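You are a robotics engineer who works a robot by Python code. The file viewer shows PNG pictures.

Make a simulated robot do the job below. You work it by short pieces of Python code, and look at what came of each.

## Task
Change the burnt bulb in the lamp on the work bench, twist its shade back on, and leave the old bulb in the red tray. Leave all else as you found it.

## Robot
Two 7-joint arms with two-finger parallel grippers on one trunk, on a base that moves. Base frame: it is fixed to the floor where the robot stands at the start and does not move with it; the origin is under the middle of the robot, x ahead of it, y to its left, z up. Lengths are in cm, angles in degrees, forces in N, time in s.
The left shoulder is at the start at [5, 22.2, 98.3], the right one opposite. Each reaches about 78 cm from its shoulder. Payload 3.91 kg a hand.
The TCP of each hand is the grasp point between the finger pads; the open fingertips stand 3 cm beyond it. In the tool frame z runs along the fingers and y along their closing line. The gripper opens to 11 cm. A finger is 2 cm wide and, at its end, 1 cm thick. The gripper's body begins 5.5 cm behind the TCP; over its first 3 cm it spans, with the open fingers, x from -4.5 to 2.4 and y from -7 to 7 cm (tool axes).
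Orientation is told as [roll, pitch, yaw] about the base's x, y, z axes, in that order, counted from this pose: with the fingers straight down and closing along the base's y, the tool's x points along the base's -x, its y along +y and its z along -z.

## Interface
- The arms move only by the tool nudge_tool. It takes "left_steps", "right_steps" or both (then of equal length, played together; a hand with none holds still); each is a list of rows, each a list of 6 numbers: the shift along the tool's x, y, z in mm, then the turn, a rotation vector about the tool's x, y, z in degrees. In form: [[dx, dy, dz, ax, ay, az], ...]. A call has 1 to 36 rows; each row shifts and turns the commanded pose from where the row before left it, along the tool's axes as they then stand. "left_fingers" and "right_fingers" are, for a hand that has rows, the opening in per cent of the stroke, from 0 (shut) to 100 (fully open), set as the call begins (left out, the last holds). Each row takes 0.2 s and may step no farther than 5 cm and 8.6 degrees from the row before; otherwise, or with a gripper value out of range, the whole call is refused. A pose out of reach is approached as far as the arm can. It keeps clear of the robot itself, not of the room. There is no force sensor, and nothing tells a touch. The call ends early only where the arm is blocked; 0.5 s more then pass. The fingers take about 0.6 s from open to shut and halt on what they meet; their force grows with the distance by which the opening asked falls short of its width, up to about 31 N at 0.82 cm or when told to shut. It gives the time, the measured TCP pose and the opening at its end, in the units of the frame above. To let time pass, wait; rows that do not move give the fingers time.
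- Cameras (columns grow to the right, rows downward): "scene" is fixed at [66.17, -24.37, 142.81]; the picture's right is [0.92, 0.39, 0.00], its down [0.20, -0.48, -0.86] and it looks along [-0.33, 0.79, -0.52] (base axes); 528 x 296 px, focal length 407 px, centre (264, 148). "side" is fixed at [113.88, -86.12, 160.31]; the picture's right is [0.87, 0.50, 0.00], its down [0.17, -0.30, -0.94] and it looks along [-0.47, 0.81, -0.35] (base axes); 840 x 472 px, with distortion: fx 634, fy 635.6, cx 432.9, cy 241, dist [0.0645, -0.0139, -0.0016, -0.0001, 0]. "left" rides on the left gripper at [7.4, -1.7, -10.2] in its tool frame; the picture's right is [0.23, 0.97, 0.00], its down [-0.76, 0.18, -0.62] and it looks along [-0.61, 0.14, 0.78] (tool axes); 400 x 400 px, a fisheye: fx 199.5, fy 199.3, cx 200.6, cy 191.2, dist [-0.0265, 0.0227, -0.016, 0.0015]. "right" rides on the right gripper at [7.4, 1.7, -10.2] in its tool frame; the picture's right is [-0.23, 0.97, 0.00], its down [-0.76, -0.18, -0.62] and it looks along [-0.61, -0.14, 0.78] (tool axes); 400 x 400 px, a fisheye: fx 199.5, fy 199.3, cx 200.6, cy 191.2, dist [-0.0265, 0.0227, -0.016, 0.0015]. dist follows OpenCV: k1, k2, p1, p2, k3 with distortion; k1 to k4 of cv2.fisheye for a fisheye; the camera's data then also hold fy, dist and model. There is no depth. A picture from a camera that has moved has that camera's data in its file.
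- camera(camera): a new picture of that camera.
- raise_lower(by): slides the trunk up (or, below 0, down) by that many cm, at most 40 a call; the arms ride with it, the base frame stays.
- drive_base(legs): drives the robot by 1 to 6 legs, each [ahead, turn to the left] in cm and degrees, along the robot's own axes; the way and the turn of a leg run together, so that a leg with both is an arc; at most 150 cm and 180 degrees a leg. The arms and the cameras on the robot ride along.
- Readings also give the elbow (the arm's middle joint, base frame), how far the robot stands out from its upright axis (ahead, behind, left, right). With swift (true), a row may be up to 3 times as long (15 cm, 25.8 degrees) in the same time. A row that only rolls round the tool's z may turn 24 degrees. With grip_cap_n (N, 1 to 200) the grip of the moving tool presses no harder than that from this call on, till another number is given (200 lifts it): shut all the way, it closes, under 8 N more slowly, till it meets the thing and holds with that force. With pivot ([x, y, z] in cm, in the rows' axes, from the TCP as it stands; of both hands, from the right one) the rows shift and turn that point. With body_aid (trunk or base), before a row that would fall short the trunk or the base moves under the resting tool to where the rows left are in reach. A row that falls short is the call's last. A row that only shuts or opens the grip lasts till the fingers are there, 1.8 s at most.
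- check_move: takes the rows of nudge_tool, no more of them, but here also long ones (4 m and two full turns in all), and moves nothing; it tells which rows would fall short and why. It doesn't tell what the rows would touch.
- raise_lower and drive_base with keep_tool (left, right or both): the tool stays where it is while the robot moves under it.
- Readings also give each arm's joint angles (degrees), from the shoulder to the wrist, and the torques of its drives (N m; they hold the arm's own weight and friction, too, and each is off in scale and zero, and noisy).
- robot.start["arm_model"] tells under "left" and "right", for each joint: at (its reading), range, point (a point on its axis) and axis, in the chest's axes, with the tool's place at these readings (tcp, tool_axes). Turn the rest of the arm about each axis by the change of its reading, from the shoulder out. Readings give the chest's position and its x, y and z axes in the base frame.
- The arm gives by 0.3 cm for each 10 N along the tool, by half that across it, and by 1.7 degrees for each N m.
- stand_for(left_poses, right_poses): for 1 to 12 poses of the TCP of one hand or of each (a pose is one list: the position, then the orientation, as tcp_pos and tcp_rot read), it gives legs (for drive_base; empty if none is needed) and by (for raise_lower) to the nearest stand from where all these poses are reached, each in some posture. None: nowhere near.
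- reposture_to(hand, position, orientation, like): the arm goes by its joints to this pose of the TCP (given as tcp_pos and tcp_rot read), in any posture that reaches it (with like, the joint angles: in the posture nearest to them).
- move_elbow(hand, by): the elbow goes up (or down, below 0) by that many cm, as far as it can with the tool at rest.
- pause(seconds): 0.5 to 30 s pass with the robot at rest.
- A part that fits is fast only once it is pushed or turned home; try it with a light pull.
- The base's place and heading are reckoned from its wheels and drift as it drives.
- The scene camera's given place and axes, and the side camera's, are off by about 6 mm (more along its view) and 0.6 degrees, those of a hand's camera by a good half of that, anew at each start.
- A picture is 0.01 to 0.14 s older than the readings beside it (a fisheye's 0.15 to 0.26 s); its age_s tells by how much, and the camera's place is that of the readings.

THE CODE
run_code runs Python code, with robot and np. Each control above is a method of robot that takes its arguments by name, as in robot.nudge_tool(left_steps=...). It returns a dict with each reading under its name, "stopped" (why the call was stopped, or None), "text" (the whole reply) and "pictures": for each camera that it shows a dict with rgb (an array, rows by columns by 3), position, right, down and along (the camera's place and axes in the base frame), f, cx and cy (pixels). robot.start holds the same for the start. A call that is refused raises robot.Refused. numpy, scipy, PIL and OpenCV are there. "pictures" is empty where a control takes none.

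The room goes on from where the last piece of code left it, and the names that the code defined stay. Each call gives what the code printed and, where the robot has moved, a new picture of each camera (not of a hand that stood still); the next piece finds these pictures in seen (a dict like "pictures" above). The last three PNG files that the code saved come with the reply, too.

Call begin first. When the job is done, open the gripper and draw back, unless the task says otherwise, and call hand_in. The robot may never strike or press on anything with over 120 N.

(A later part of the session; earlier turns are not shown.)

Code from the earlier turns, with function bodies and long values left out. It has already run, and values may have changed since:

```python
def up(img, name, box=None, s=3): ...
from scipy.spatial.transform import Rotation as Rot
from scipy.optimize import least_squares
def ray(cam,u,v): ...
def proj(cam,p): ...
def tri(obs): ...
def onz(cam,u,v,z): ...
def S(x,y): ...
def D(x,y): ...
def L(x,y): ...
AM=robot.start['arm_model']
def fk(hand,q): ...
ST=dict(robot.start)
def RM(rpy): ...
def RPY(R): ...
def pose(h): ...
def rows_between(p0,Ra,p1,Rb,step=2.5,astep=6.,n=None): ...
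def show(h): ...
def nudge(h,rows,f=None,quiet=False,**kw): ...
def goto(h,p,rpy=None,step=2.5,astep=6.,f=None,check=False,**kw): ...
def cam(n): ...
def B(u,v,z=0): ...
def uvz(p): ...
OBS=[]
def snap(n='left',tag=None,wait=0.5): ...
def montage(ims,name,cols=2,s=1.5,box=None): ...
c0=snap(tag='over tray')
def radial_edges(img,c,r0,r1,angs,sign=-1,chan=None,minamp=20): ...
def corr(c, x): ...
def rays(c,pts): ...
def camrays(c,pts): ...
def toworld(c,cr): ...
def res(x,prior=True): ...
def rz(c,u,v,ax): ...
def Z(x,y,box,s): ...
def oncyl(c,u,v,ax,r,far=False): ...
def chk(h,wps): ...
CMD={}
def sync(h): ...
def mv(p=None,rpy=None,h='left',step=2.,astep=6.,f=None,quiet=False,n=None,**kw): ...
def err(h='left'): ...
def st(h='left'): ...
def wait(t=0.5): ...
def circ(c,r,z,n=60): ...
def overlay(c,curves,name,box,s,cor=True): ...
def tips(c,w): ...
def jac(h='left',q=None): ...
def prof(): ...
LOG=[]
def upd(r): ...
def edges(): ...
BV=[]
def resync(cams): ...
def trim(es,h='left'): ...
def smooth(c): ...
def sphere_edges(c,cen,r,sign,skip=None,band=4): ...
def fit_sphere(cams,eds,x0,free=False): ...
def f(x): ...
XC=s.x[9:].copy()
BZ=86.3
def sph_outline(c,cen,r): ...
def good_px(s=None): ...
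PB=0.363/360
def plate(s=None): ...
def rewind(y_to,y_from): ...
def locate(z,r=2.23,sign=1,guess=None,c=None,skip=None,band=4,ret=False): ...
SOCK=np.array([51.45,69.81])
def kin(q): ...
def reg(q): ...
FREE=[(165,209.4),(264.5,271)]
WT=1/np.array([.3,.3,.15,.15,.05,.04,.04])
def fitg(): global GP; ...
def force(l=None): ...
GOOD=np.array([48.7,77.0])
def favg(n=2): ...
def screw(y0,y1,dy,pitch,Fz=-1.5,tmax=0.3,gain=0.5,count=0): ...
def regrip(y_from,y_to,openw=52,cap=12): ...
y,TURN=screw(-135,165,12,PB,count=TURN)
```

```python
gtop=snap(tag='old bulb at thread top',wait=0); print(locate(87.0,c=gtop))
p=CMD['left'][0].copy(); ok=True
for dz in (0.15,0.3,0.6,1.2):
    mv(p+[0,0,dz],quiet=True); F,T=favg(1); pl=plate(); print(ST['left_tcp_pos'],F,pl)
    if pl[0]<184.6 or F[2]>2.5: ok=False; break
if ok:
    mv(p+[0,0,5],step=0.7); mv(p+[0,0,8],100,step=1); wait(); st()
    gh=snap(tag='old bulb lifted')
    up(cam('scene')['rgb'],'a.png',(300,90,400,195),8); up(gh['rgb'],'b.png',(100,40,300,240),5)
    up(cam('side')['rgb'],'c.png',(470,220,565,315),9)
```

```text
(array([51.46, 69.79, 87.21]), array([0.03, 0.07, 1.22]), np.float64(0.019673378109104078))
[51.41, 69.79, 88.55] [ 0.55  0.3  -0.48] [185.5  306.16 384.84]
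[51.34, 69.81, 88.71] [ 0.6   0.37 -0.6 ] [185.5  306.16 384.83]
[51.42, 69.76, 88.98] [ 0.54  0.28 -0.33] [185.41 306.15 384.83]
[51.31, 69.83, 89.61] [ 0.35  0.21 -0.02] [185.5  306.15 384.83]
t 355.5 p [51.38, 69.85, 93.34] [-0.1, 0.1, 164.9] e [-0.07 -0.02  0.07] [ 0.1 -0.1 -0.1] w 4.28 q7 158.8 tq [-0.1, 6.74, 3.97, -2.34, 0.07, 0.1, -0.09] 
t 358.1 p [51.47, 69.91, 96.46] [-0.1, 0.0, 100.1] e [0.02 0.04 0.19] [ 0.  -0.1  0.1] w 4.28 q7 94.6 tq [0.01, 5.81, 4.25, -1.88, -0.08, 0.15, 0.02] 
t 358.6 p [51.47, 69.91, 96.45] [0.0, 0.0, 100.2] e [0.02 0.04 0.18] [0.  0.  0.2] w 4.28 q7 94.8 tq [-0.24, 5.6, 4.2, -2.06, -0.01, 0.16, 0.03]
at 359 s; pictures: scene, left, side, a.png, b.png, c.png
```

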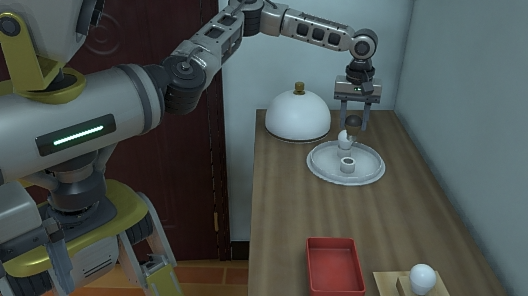

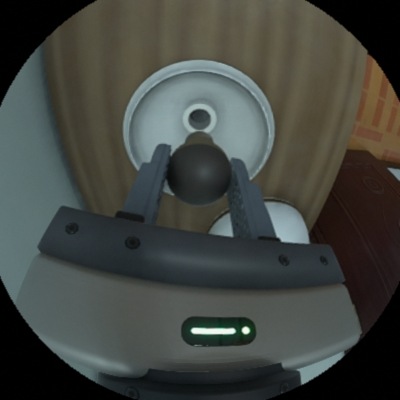

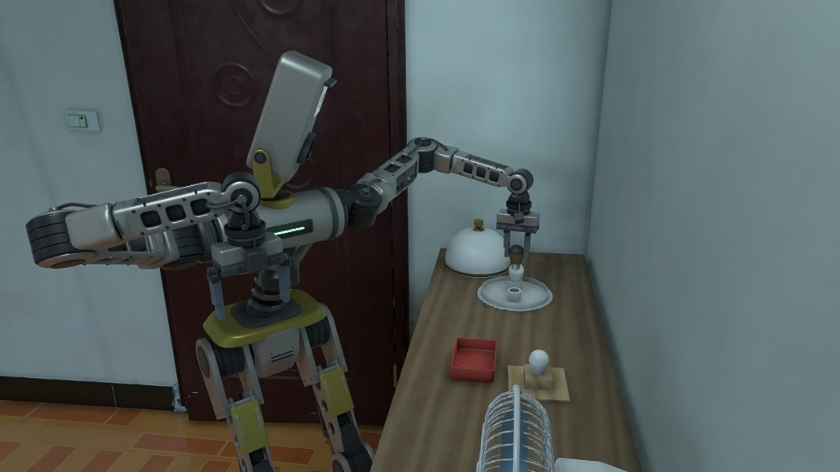

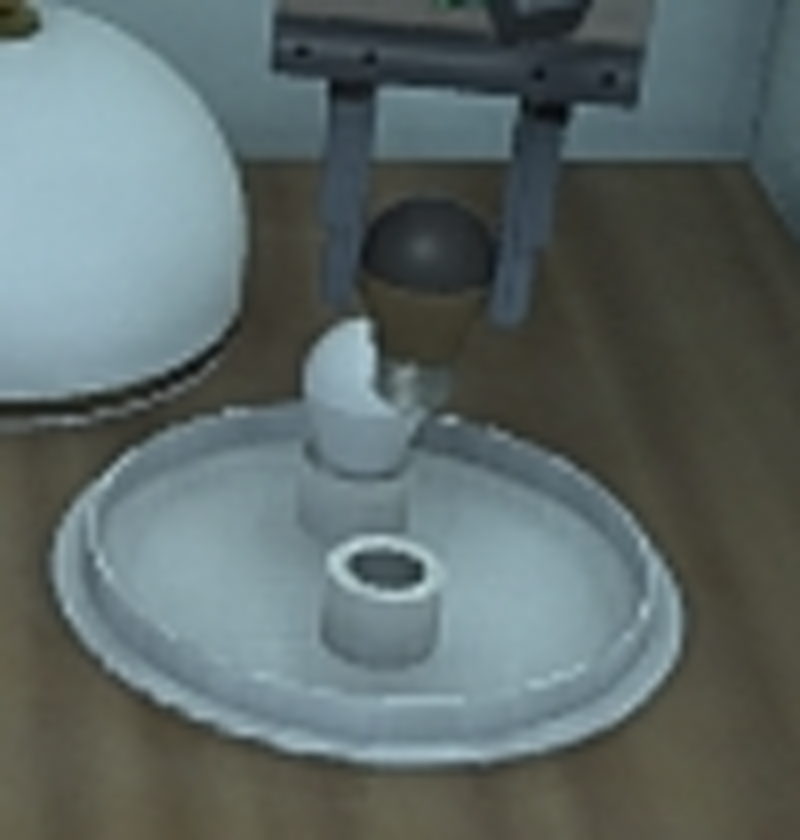

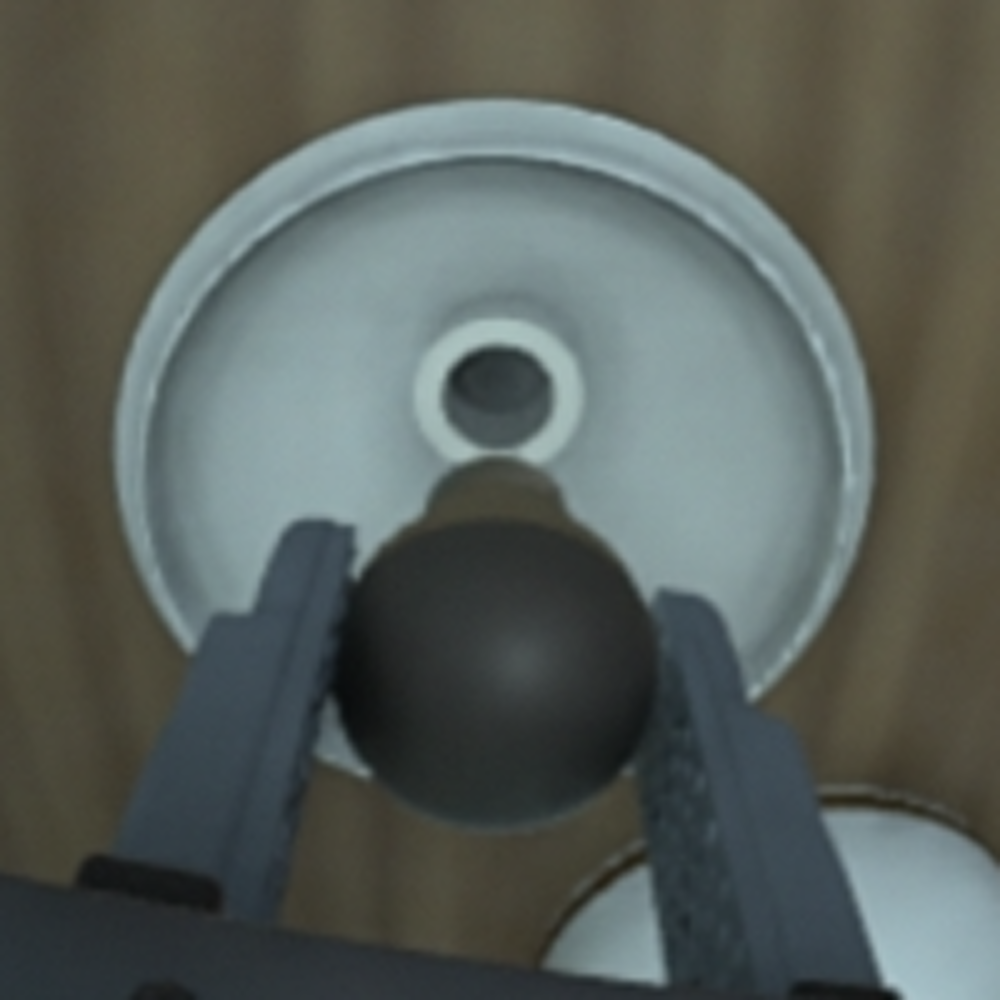

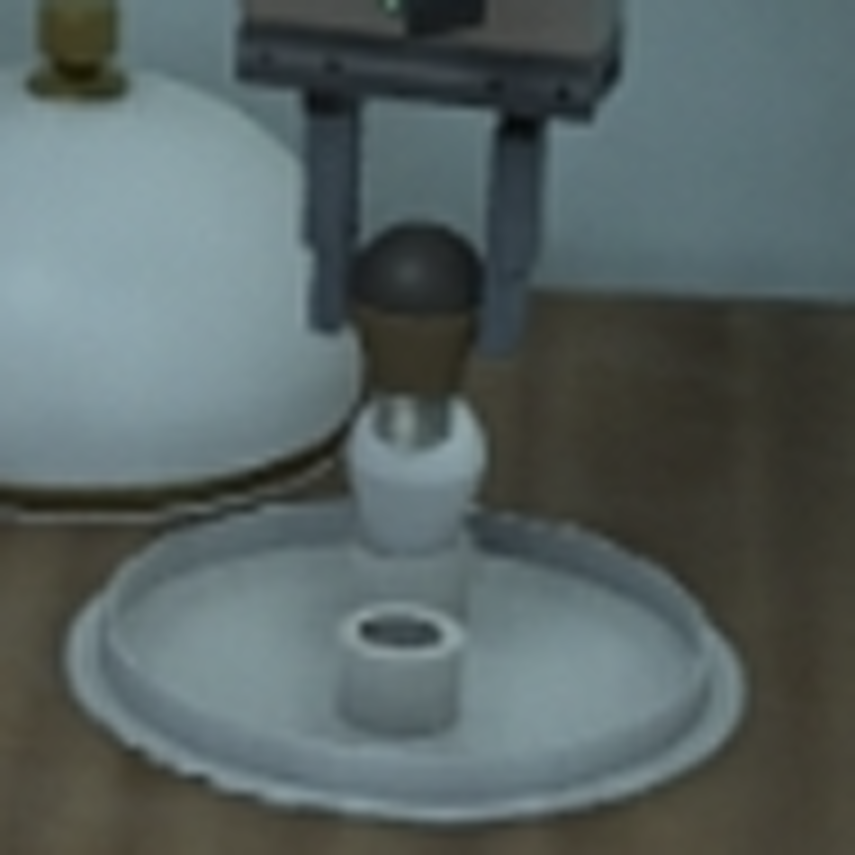

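```python
cc=corr(smooth(gh),XC)
def fit_circle_z(c,pts,z):
    cc=corr(smooth(c),XC) if c.get('name')=='left' else c
    Pw=np.array([(lambda o,d:o+d*(z-o[2])/d[2])(*ray(cc,u,v))[:2] for u,v in pts])
    s=least_squares(lambda x:np.hypot(*(Pw-x[:2]).T)-x[2],np.r_[Pw.mean(0),np.hypot(*(Pw-Pw.mean(0)).T).mean()],loss='cauchy',f_scale=0.05); return s.x
e=radial_edges(gh['rgb'],(199.3,118.8),8,14,np.radians(np.arange(0,360,10)),sign=1); print('hole',fit_circle_z(gh,e,83.1))
dd=cam('side'); print([rz(dd,*Z(x,y,(470,220),9),SOCK) for x,y in [(352,280),(483,290),(418,222),(378,437),(448,440),(378,392),(450,395)]])
TR=B(65,7.6)
mv([*B(68,30)[:2],98],20,quiet=True)
mv([*B(65,11)[:2],96],-67); ct=snap(tag='tray')
up(ct['rgb'],'a.png',(60,0,340,240),4)
```

```text
hole [51.42 69.88  1.36]
[(2.07, 95.1), (-2.0, 94.98), (0.11, 97.13), (1.03, 89.83), (-1.16, 89.86), (1.1, 91.36), (-1.15, 91.39)]
t 365.8 p [55.52, 35.57, 96.08] [0.2, 0.2, -67.0] e [ 0.05 -0.05  0.08] [ 0.3 -0.1 -0. ] w 4.28 q7 -4.1 tq [7.39, 3.55, 3.94, 0.42, -0.03, 0.21, 0.04]
at 366 s; pictures: scene, left, side, a.png
```

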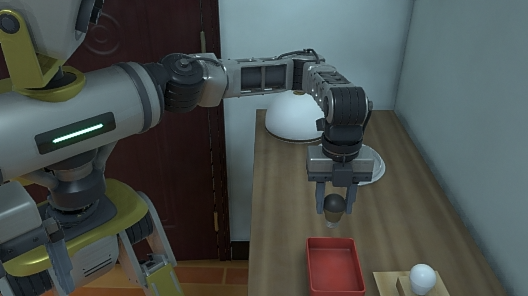

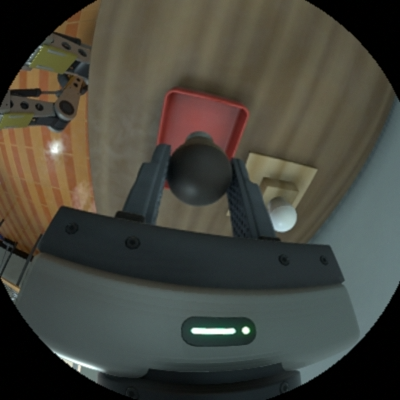

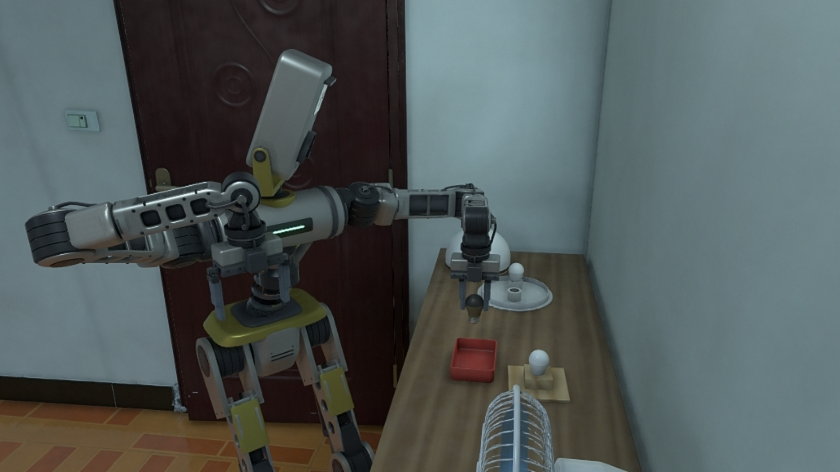

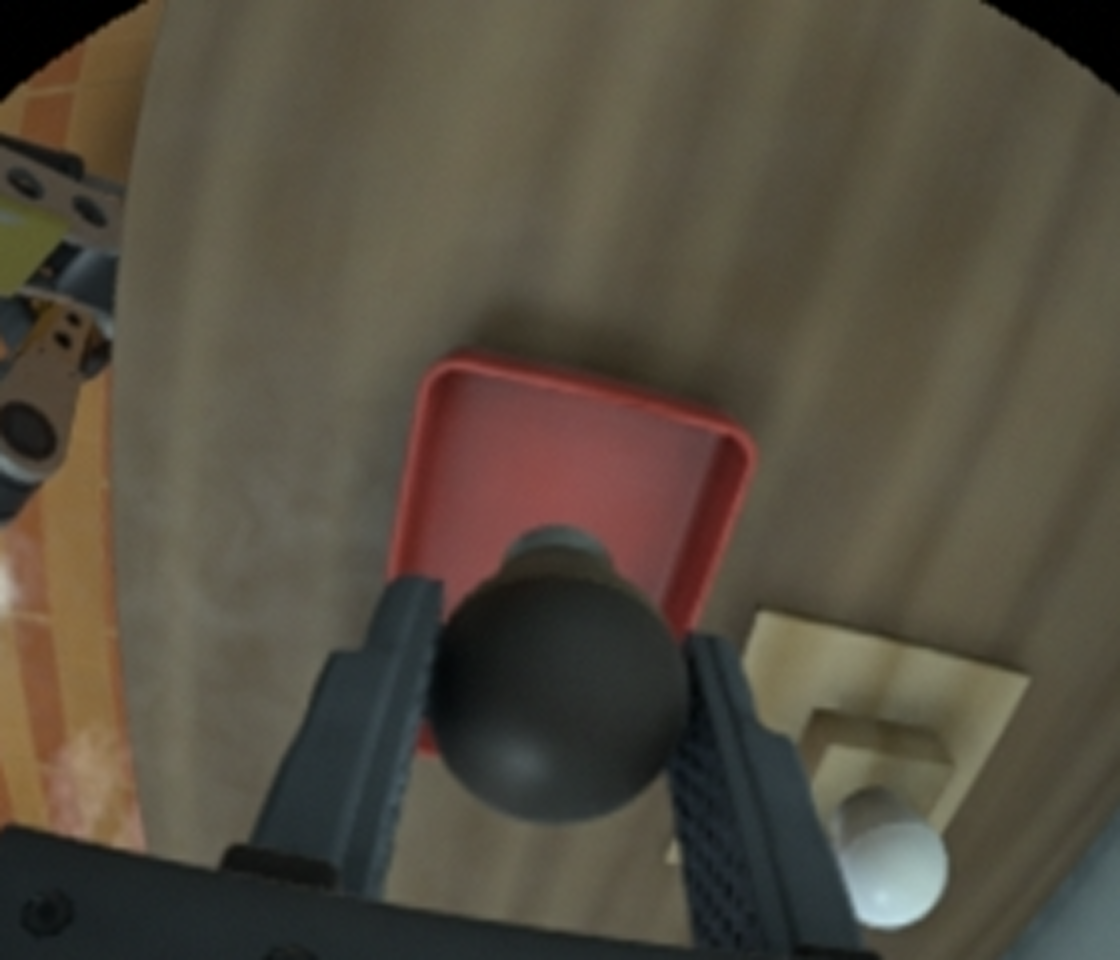

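```python
cc=corr(smooth(ct),XC); c0c=corr(smooth(c0),XC)
print(tri([(cc,*Z(432,352,(60,0),4)),(c0c,215,60)]),tri([(cc,*Z(760,437,(60,0),4)),(c0c,236.5,94)]))
for zt in (83.5,):
    for x,y in [(424,385),(389,580),(460,351),(725,415),(757,465),(697,630),(440,755)]: print(uvz(onz(cc,*Z(x,y,(60,0),4),zt)))
    for x,y in [(215,60),(236.5,94),(184,127),(159,94)]: print('c0',uvz(onz(c0c,x,y,zt)))
print(ST['left_elbow'],uvz(np.array(ST['left_elbow'])))
chk('left',[([*B(65,9)[:2],92],[0,-40,-67]),([*B(65,9)[:2],86],[0,-40,-67]),([*B(65,11.5)[:2],83.5],[0,-40,-67])])
up(c0['rgb'],'a.png',(140,40,260,200),6)
```

```text
(array([50.34, 37.02, 84.54]), [0.04, 0.04]) (array([58.07, 40.33, 86.21]), [0.32, 0.32])
[60.62 13.12 83.5 ]
[60.49  6.68 83.5 ]
[61.44 14.3  83.5 ]
[69.19 14.2  83.5 ]
[70.61 12.99 83.5 ]
[70.56  7.07 83.5 ]
[63.1   0.06 83.5 ]
c0 [60.91 14.33 83.5 ]
c0 [69.6  14.39 83.5 ]
c0 [70.16  0.62 83.5 ]
c0 [60.7  0.6 83.5]
[40.53, 60.0, 110.17] [ 60.82  39.29 110.17]
4 every row is in reach
at 366 s; pictures: scene, side, a.png
```

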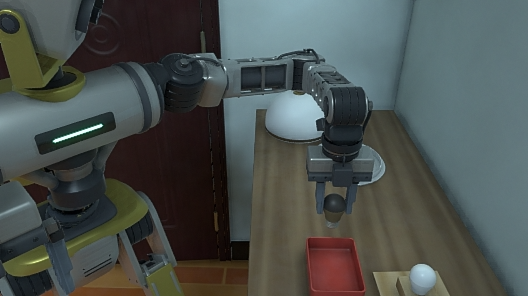

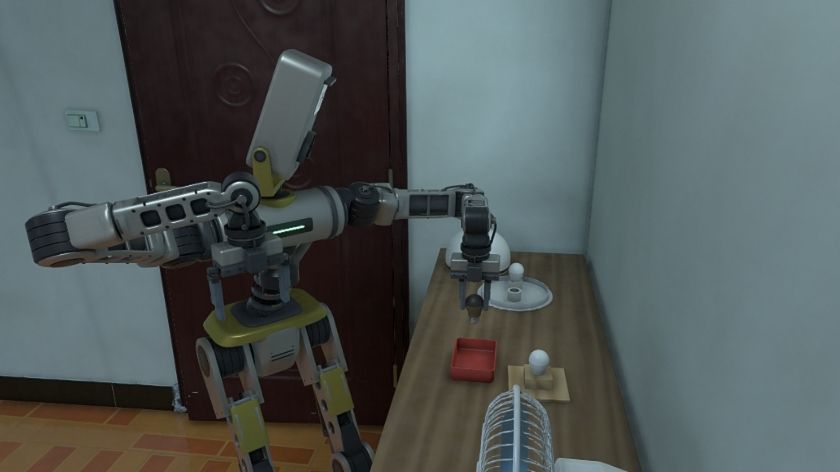

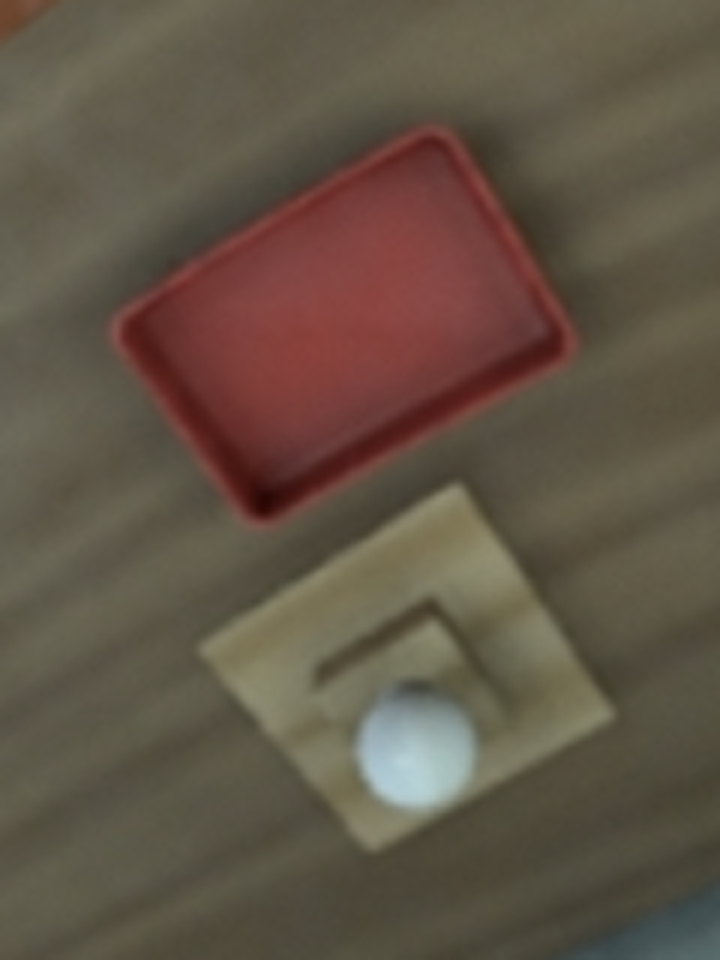

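```python
UT=65.55
def tcp_for(v,z): return B(UT,v+0.84,z+1.0)
mv(tcp_for(6.1,91),[0,-40,-67],astep=5); wait(); st()
t0=ST['time_s']
mv(tcp_for(6.1,87),step=1); wait(); 
mv(tcp_for(6.1,85.8),step=0.5); wait(); wait(); FREE.append((t0,ST['time_s'])); fitg(); print(force(),ST['left_elbow'])
c=snap(); up(c['rgb'],'a.png',(80,40,320,260),4)
up(cam('side')['rgb'],'b.png',(430,280,530,390),8)
```

```text
t 368.3 p [57.75, 32.14, 92.09] [-0.1, -40.1, -66.8] e [0.18 0.04 0.09] [-0.1  0.   0.1] w 4.28 q7 -24.9 tq [5.97, 5.38, 4.18, 0.79, 0.29, 0.53, -0.03] 
t 368.8 p [57.74, 32.14, 92.12] [-0.1, -39.9, -66.8] e [0.17 0.04 0.12] [0.1 0.1 0.1] w 4.28 q7 -24.8 tq [6.01, 4.89, 4.21, 0.4, 0.17, 0.55, 0.01] 
t 369.9 p [57.63, 32.03, 87.97] [-0.1, -39.9, -66.8] e [ 0.06 -0.07 -0.03] [0.1 0.1 0.1] w 4.28 q7 -25.9 tq [5.68, 5.27, 4.14, 0.81, 0.05, 0.53, 0.03] 
t 371.3 p [57.62, 32.02, 86.79] [-0.1, -40.0, -66.9] e [ 0.05 -0.08 -0.01] [-0.   0.1  0. ] w 4.28 q7 -26.3 tq [5.55, 5.59, 3.98, 1.02, 0.04, 0.65, 0.0] 
50 [0.38 0.31 0.14 0.18 0.06 0.04 0.04]
(array([-0.26,  0.2 ,  0.61]), np.float64(-0.01853802634775177)) [35.52, 63.28, 112.72]
at 373 s; pictures: scene, left, side, a.png, b.png
```

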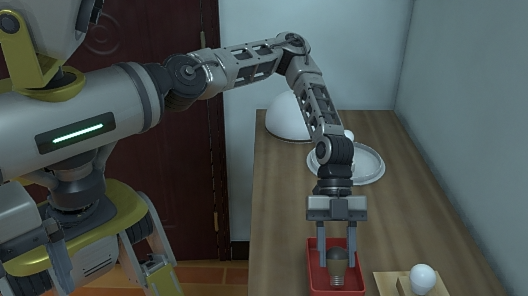

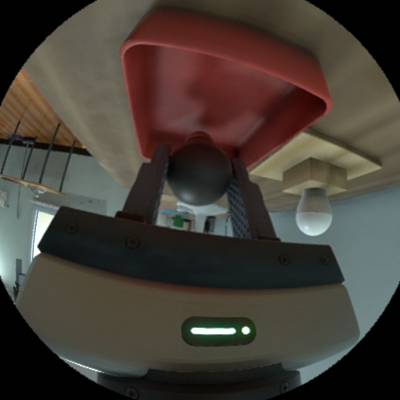

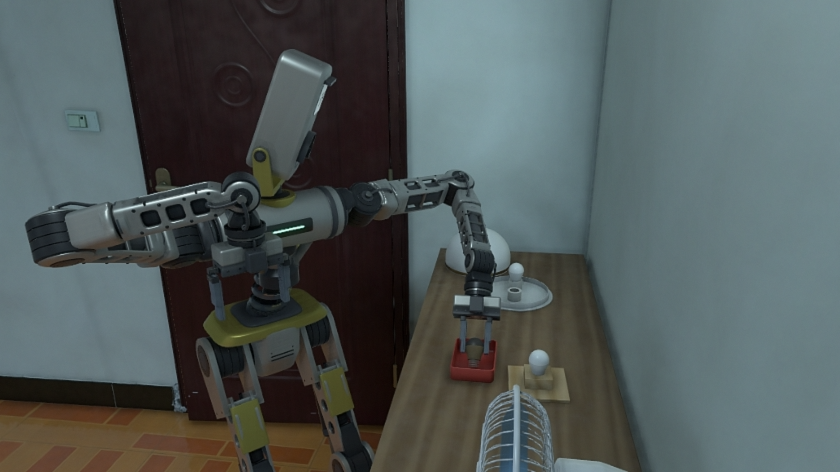

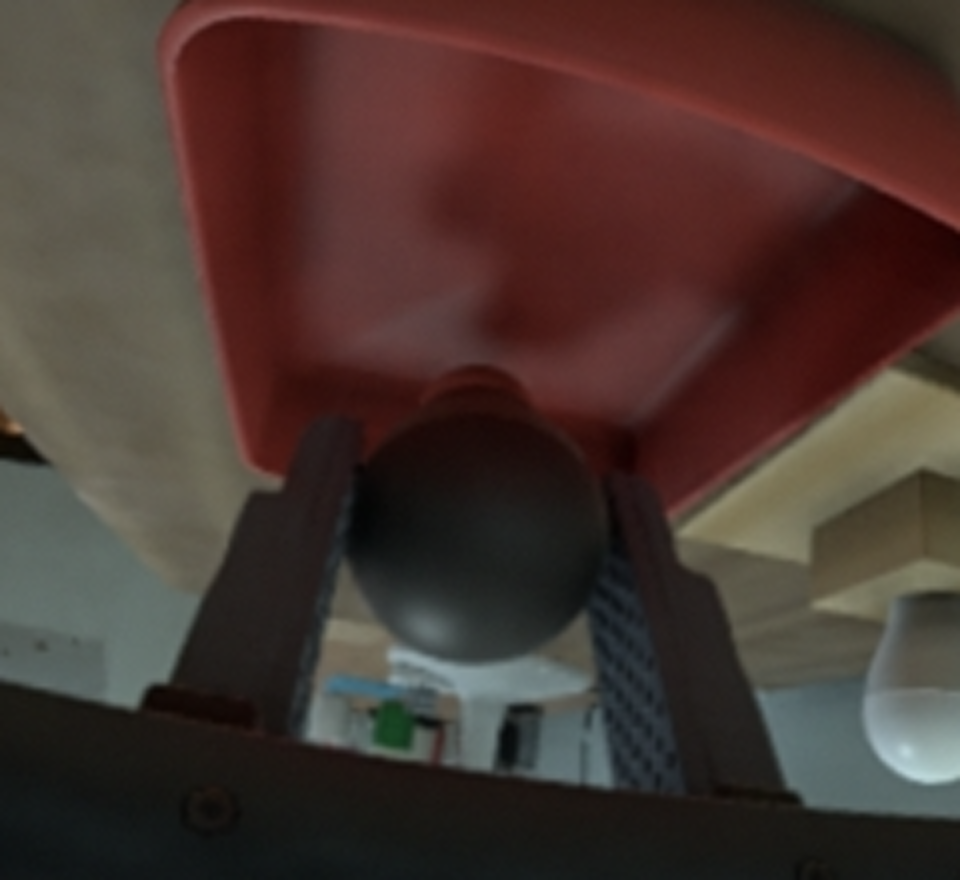

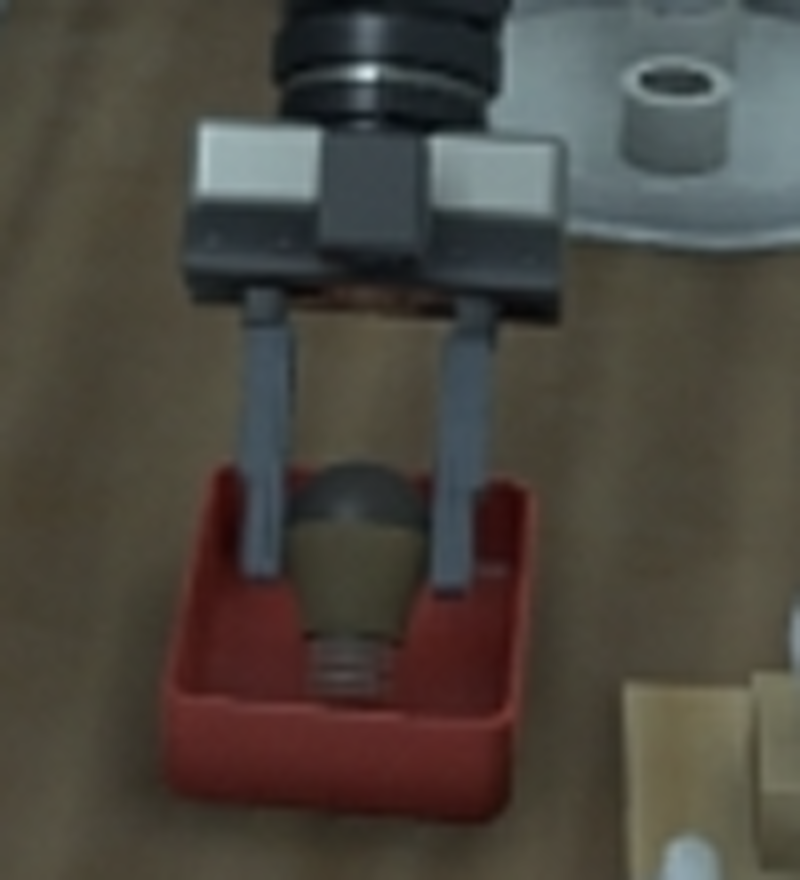

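```python
mv(f=0,n=1,grip_cap_n=6,quiet=True); F0,_=favg(2); print(F0,ST['left_gripper_width'])
zc=None
for z in np.arange(85.6,84.5,-0.15):
    mv(tcp_for(6.1,z),quiet=True); F,T=favg(1); print(round(z,2),ST['left_tcp_pos'],(F-F0).round(1))
    if F[2]-F0[2]<-1.6: zc=z; break
print(zc)
c=snap(wait=0); up(c['rgb'],'a.png',(80,40,320,260),4)
```

```text
[ 0.02 -0.39  0.1 ] 4.3
85.6 [57.55, 32.08, 86.64] [ 0.1 -0.2 -0.1]
85.45 [57.6, 32.12, 86.56] [0.  0.2 0.2]
85.3 [57.61, 31.99, 86.32] [-0.  -0.2 -0. ]
85.15 [57.71, 32.12, 86.18] [-0.1  0.1  0.2]
85.0 [57.57, 32.03, 86.1] [ 0.  -0.1  0. ]
84.85 [57.63, 32.13, 85.95] [-0.5  0.7 -1.3]
84.7 [57.55, 32.13, 85.98] [ 0.4 -0.4 -2.9]
84.69999999999996
at 381 s; pictures: scene, left, side, a.png
```

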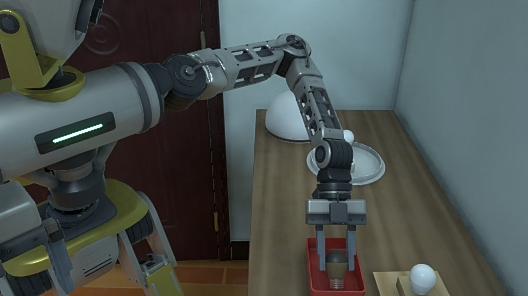

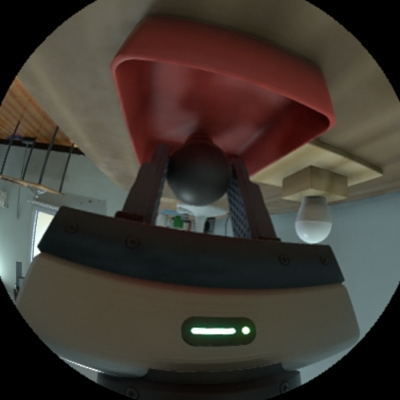

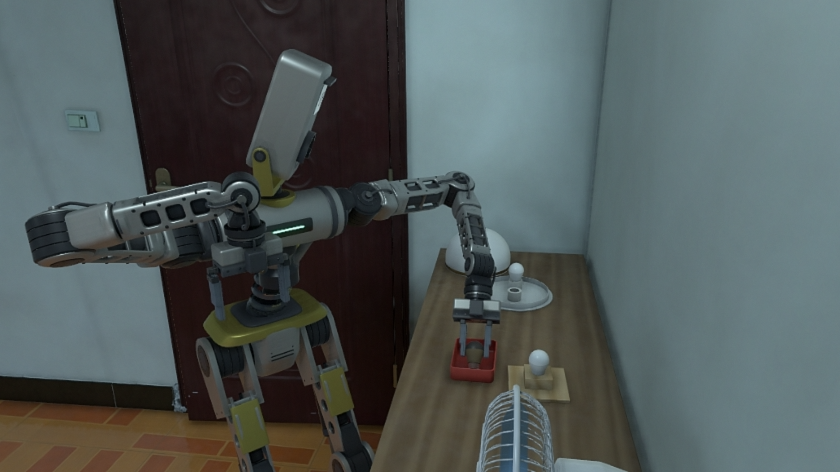

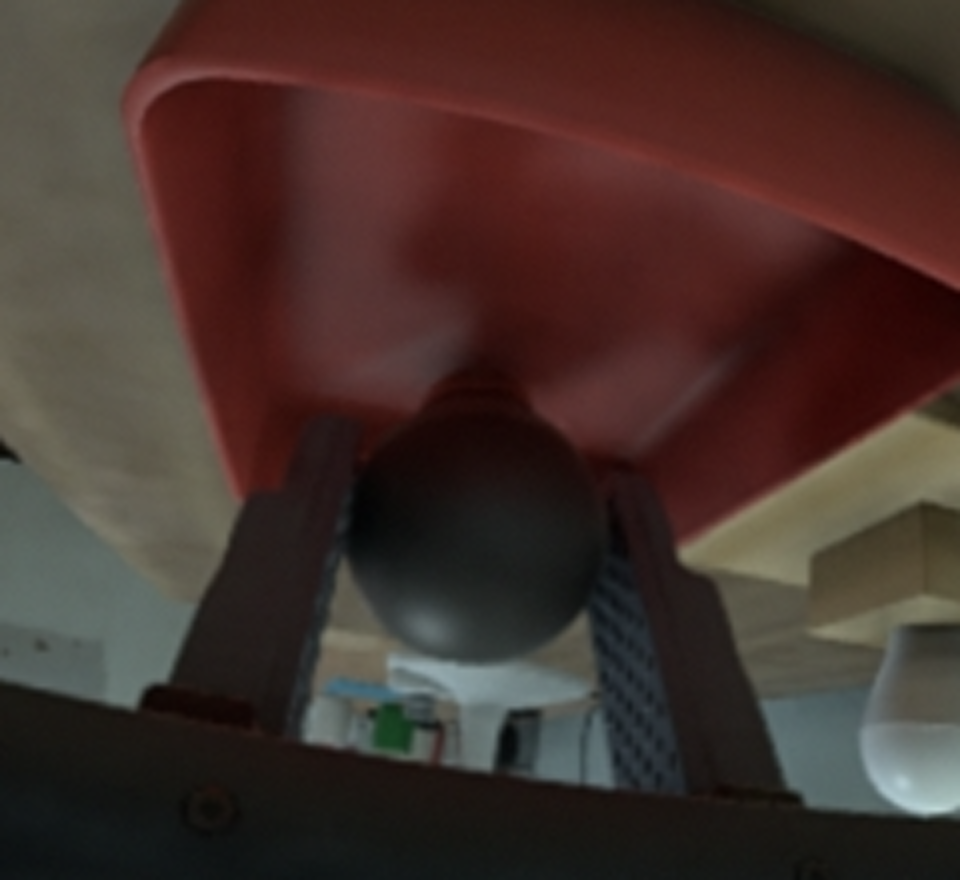

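```python
for a in [31,35,39,43,47,51,55,58,60.5,62.5,64,65.5]:
    v=3.6+5.38*np.sin(np.radians(a)); z=80.02+5.38*np.cos(np.radians(a))
    mv(tcp_for(v,z),quiet=True); F,T=favg(1); print(a,round(v,2),round(z,2),ST['left_tcp_pos'],(F-F0).round(1),ST['left_gripper_width'])
    if F[2]-F0[2]<(-7 if a<58 else -2.5): break
c=snap(wait=0); up(c['rgb'],'a.png',(60,20,340,280),3.5)
up(cam('scene')['rgb'],'b.png',(290,200,390,296),8)
```

```text
31 6.37 84.63 [57.59, 32.39, 85.8] [ 0.1 -0.1 -2. ] 4.3
35 6.69 84.43 [57.34, 32.63, 85.57] [-0.2  0.2 -2.2] 4.32
39 6.99 84.2 [57.31, 32.9, 85.33] [ 0.7 -0.8 -2.4] 4.29
43 7.27 83.95 [57.08, 33.13, 85.05] [ 0.5 -0.5 -2.1] 4.29
47 7.53 83.69 [56.91, 33.26, 84.98] [ 0.7 -1.  -2.7] 4.31
51 7.78 83.41 [56.83, 33.62, 84.6] [-0.1  0.6 -1.2] 4.26
55 8.01 83.11 [56.79, 33.98, 84.16] [ 0.5 -1.1 -2.3] 4.31
58 8.16 82.87 [56.7, 34.13, 83.88] [ 0.8 -0.7 -1.1] 4.31
60.5 8.28 82.67 [56.76, 34.08, 83.84] [-0.8  0.8 -1.6] 4.27
62.5 8.37 82.5 [56.75, 34.1, 83.83] [ 0.3  1.1 -5.5] 4.27
at 391 s; pictures: scene, left, side, a.png, b.png
```

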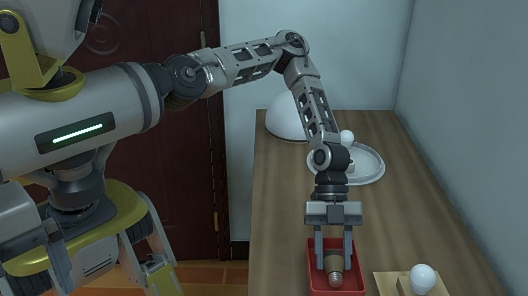

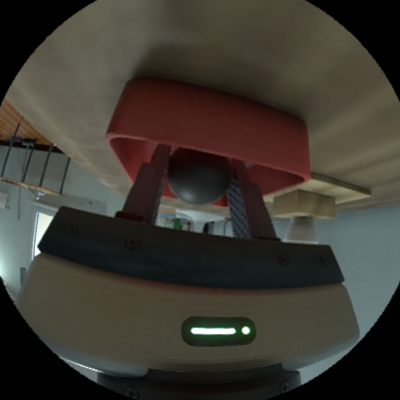

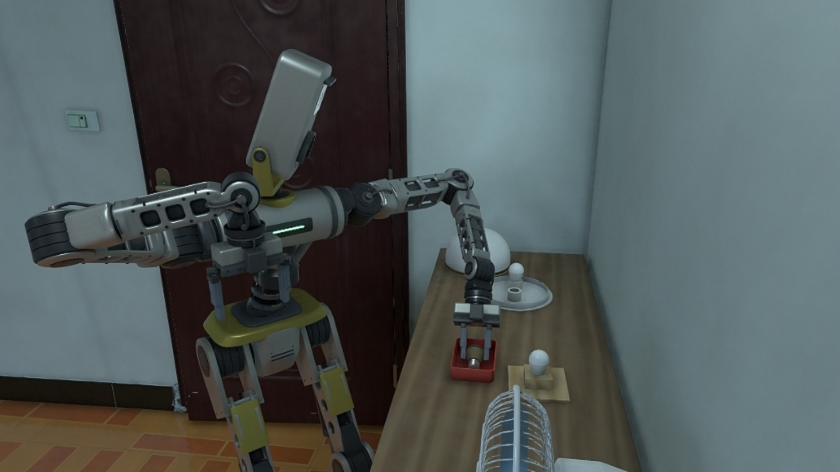

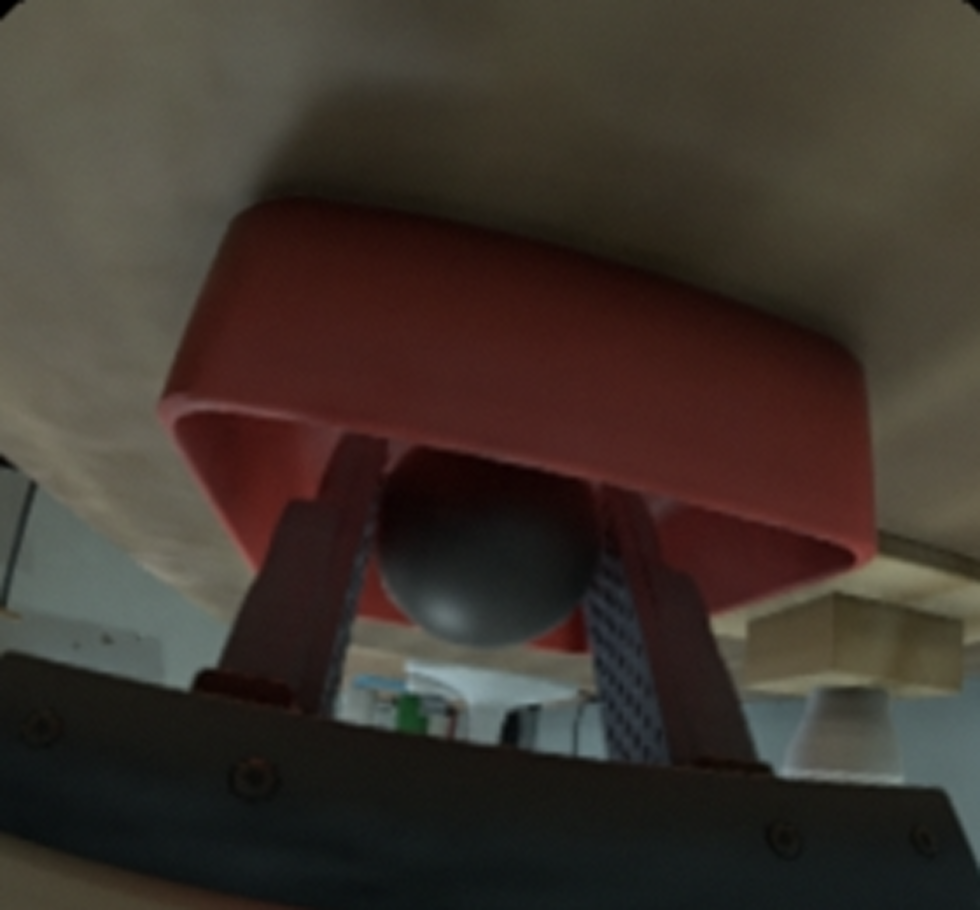

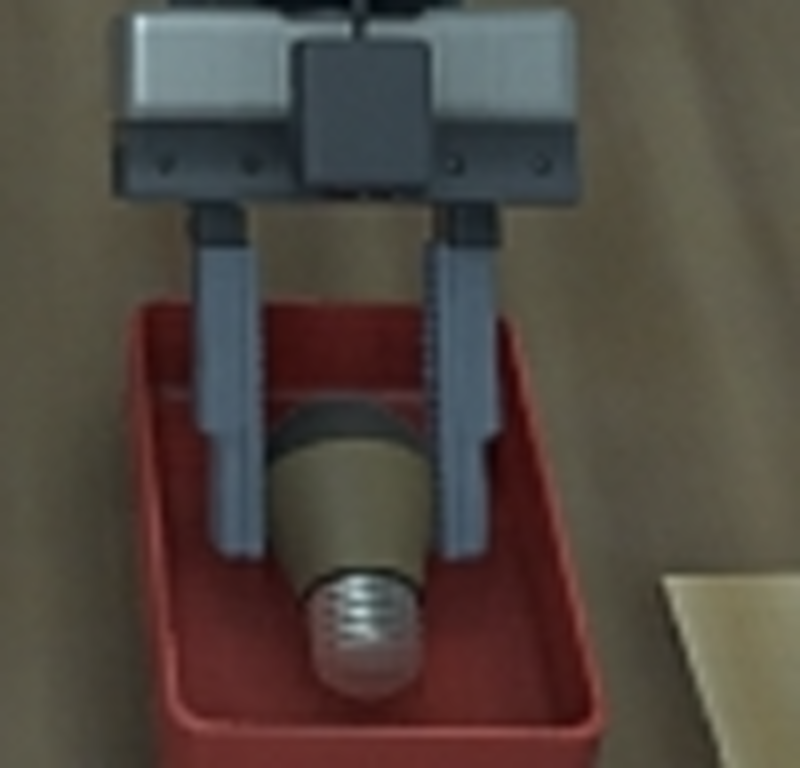

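```python
mv(tcp_for(8.35,82.72),quiet=True); wait()
mv(f=49,n=1,grip_cap_n=12); wait()
t0=ST['time_s']
mv(tcp_for(8.35,90),step=1); wait(); 
mv(B(68,8,96),[0,0,-50],astep=5); wait()
ctr=snap(tag='old in tray'); up(cam('scene')['rgb'],'a.png',(290,200,470,296),6)
NEW=np.array([72.9,33.0]); NV=[];E=[]
for p,y in [([70,33,96],0),([*NEW,94],0),([*NEW,94],70),([*NEW,94],-70),([*NEW,94],-140),([*NEW,94],-60)]:
    mv(p,y,astep=8,quiet=True); NV.append(snap(tag='new')); st(); E.append(np.r_[err()])
FREE.append((t0,ST['time_s']))
montage(NV,'b.png',3,2.5,(110,40,290,220))
```

```text
t 392.5 p [56.72, 34.14, 83.65] [0.0, -40.1, -66.9] e [ 0.03 -0.03 -0.07] [-0.1 -0.   0.1] w 5.41 q7 -36.0 tq [5.59, 5.69, 3.86, 1.13, 0.02, 0.47, 0.04] 
t 395.0 p [56.81, 34.25, 91.07] [0.1, -40.1, -66.9] e [0.12 0.08 0.07] [-0.1 -0.1  0.2] w 5.41 q7 -32.7 tq [5.07, 5.42, 3.97, 0.39, 0.37, 0.51, -0.08] 
t 397.8 p [59.4, 34.05, 96.05] [0.0, 0.1, -49.8] e [-0.01  0.01  0.05] [0.1 0.1 0.2] w 5.41 q7 9.7 tq [10.01, 2.44, 3.94, 0.07, -0.14, 0.08, 0.03] 
t 401.1 p [69.97, 33.04, 96.08] [0.1, 0.1, -0.1] e [-0.03  0.04  0.08] [ 0.1  0.1 -0.1] w 5.41 q7 43.0 tq [12.99, 2.38, 4.0, 1.8, -0.01, 0.12, -0.06] 
t 402.3 p [73.07, 32.99, 93.97] [0.1, 0.1, -0.1] e [ 0.17 -0.01 -0.03] [ 0.1  0.1 -0.1] w 5.41 q7 37.1 tq [13.73, 2.31, 3.74, 2.08, -0.01, 0.13, 0.0] 
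t 405.0 p [72.84, 33.08, 94.11] [0.2, 0.0, 70.0] e [-0.06  0.08  0.11] [ 0.1  0.2 -0. ] w 5.41 q7 106.1 tq [14.29, 2.63, 3.59, 2.21, -0.01, 0.15, -0.07] 
t 409.5 p [72.85, 33.09, 94.06] [0.1, 0.0, -70.0] e [-0.05  0.09  0.06] [ 0.  -0.1 -0. ] w 5.41 q7 -32.3 tq [14.01, 2.14, 3.84, 1.71, -0.06, 0.13, 0.02] 
t 412.1 p [72.83, 33.08, 94.06] [0.1, 0.0, -140.0] e [-0.07  0.08  0.06] [-0.1 -0.1 -0. ] w 5.41 q7 -102.2 tq [14.29, 1.87, 3.82, 1.49, -0.08, 0.13, 0.03] 
t 415.2 p [72.84, 33.1, 94.1] [0.2, -0.1, -60.0] e [-0.06  0.1   0.1 ] [ 0.  -0.2  0. ] w 5.41 q7 -22.3 tq [13.7, 1.96, 3.85, 1.63, -0.05, 0.12, -0.08]
at 415 s; pictures: scene, left, side, a.png, b.png
```

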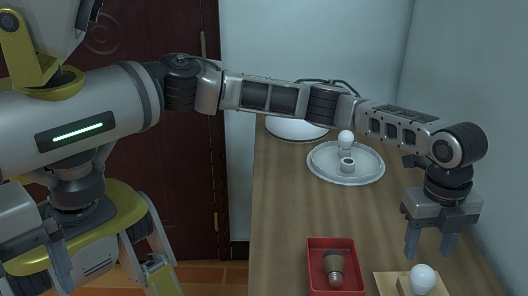

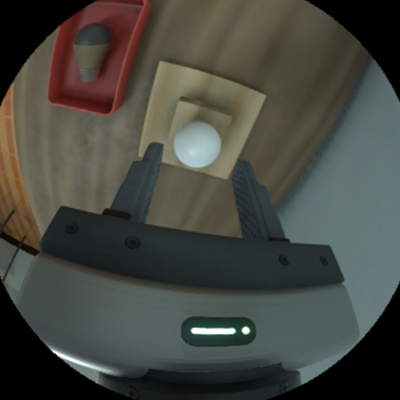

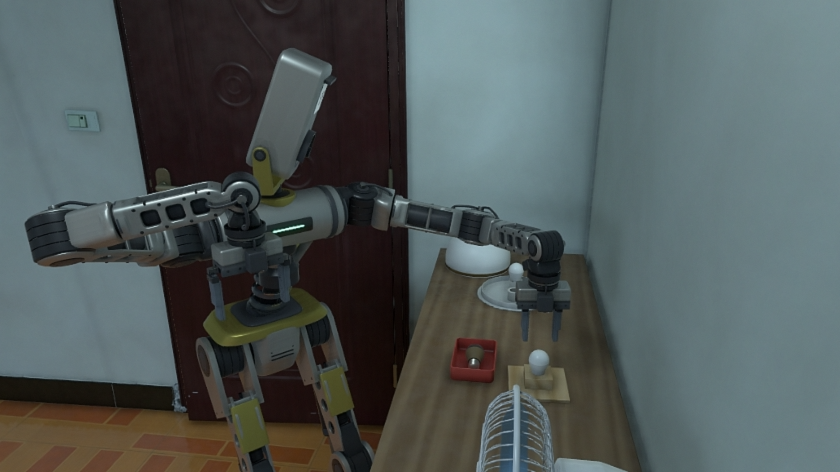

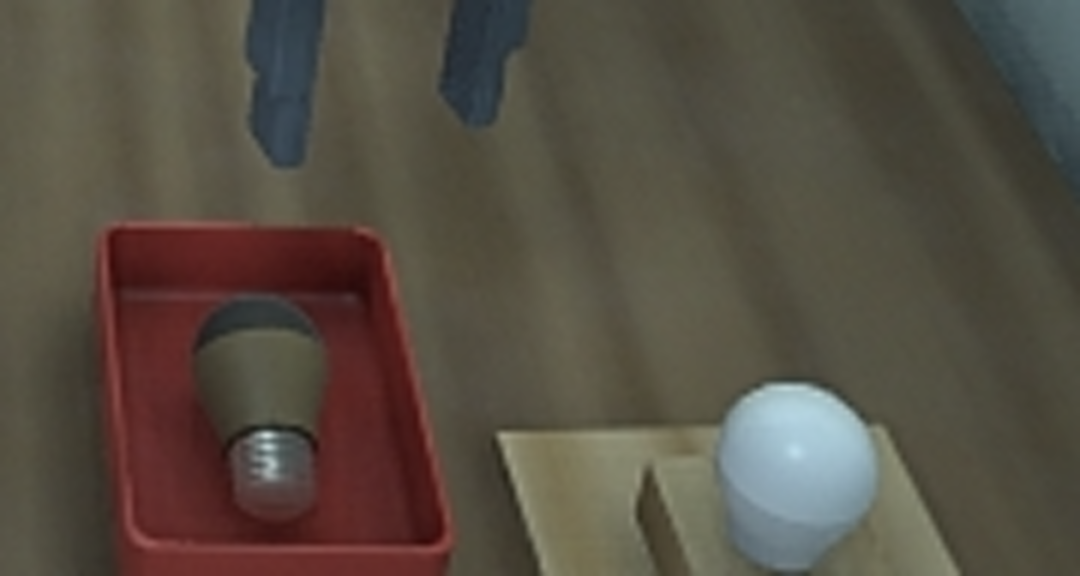

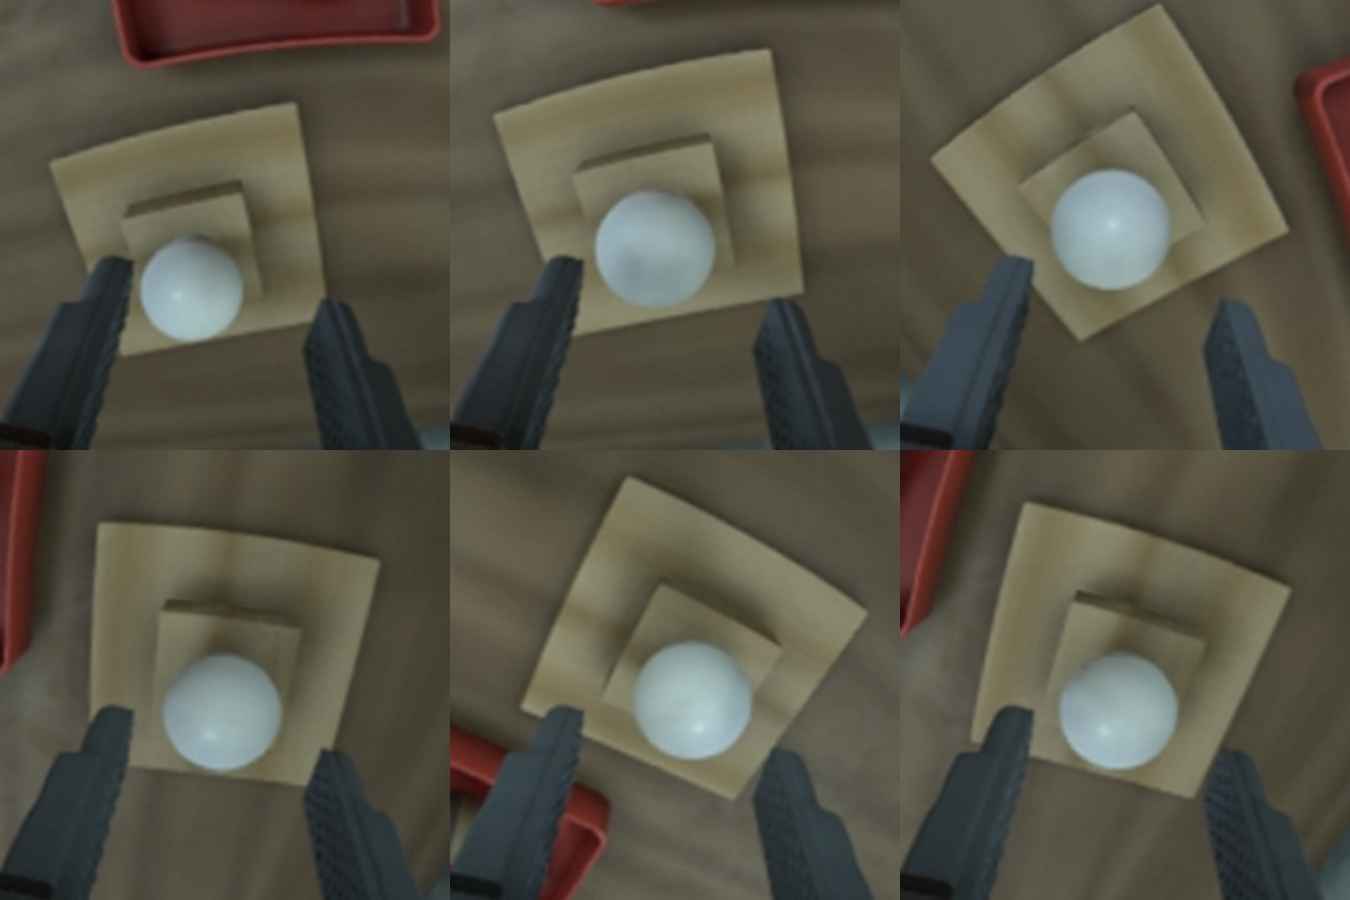

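```python
trim(E); fitg()
pts=[(191,289),(654-450,248),(1111-900,229),(222,712-450),(693-450,700-450),(1119-900,710-450)]
n0,_=tri([(corr(c,XC),*Z(x,y,(110,40),2.5)) for c,(x,y) in zip(NV,pts)]); print(n0,_)
EN=[sphere_edges(c,n0,2.23,-1) for c in NV]
xn,sdv=fit_sphere(NV,EN,np.r_[n0,2.23]); print(xn,sdv)
for c in NV: print(locate(xn[2],sign=-1,guess=xn[:2],c=c))
# holder board centre from its corners
c=corr(smooth(NV[2]),XC); cs_=[onz(c,*Z(x-900,y,(110,40),2.5),80.5) for x,y in [(931,158),(1160,4),(1289,231),(1080,341)]]; print(np.array(cs_),np.mean(cs_,0))
c=corr(smooth(NV[4]),XC); cs_=[onz(c,*Z(x-450,y-450,(110,40),2.5),80.5) for x,y in [(628,476),(868,612),(735,799),(521,708)]]; print(np.array(cs_),np.mean(cs_,0))
sv=[o for o in OBS if o['tag'] is None and abs(o['tcp'][2]-86.8)<0.2 and abs(o['tcp'][1]-32)<0.5][0]
axis=np.c_[np.full(30,xn[0]),np.full(30,xn[1]),np.linspace(80,90,30)]
overlay(sv,[axis,sph_outline(sv,xn[:3],2.23),circ(xn,1.4,xn[2]-3.1)],'a.png',(260,130,380,250),8);
```

```text
68 [0.37 0.38 0.16 0.17 0.06 0.04 0.04]
[73.25 32.4  86.53] [0.07, 0.03, 0.15, 0.13, 0.12, 0.1]
[73.25 32.4  86.66  2.24] 0.06029420416964909
(array([73.19, 32.4 , 86.87]), array([-3.24, -0.65,  9.2 ]), np.float64(0.015595823592982283))
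(array([73.24, 32.4 , 86.76]), array([-0.18, -0.61,  7.21]), np.float64(0.008666965466908483))
(array([73.18, 32.27, 86.74]), array([ 0.64, -0.62,  7.37]), np.float64(0.014713650833531267))
(array([73.26, 32.5 , 86.79]), array([-0.69,  0.17,  7.27]), np.float64(0.012062211621103769))
(array([73.22, 32.43, 86.76]), array([-0.12,  0.73,  7.31]), np.float64(0.008351047039760973))
(array([73.12, 32.49, 86.8 ]), array([-0.65, -0.09,  7.3 ]), np.float64(0.009010317879552643))
[[81.93 29.24 80.5 ]
 [70.04 23.68 80.5 ]
 [64.43 35.59 80.5 ]
 [76.35 41.23 80.5 ]] [73.19 32.44 80.5 ]
[[76.26 41.04 80.5 ]
 [81.91 29.12 80.5 ]
 [70.08 23.48 80.5 ]
 [64.32 35.38 80.5 ]] [73.14 32.26 80.5 ]
at 415 s; pictures: a.png
```

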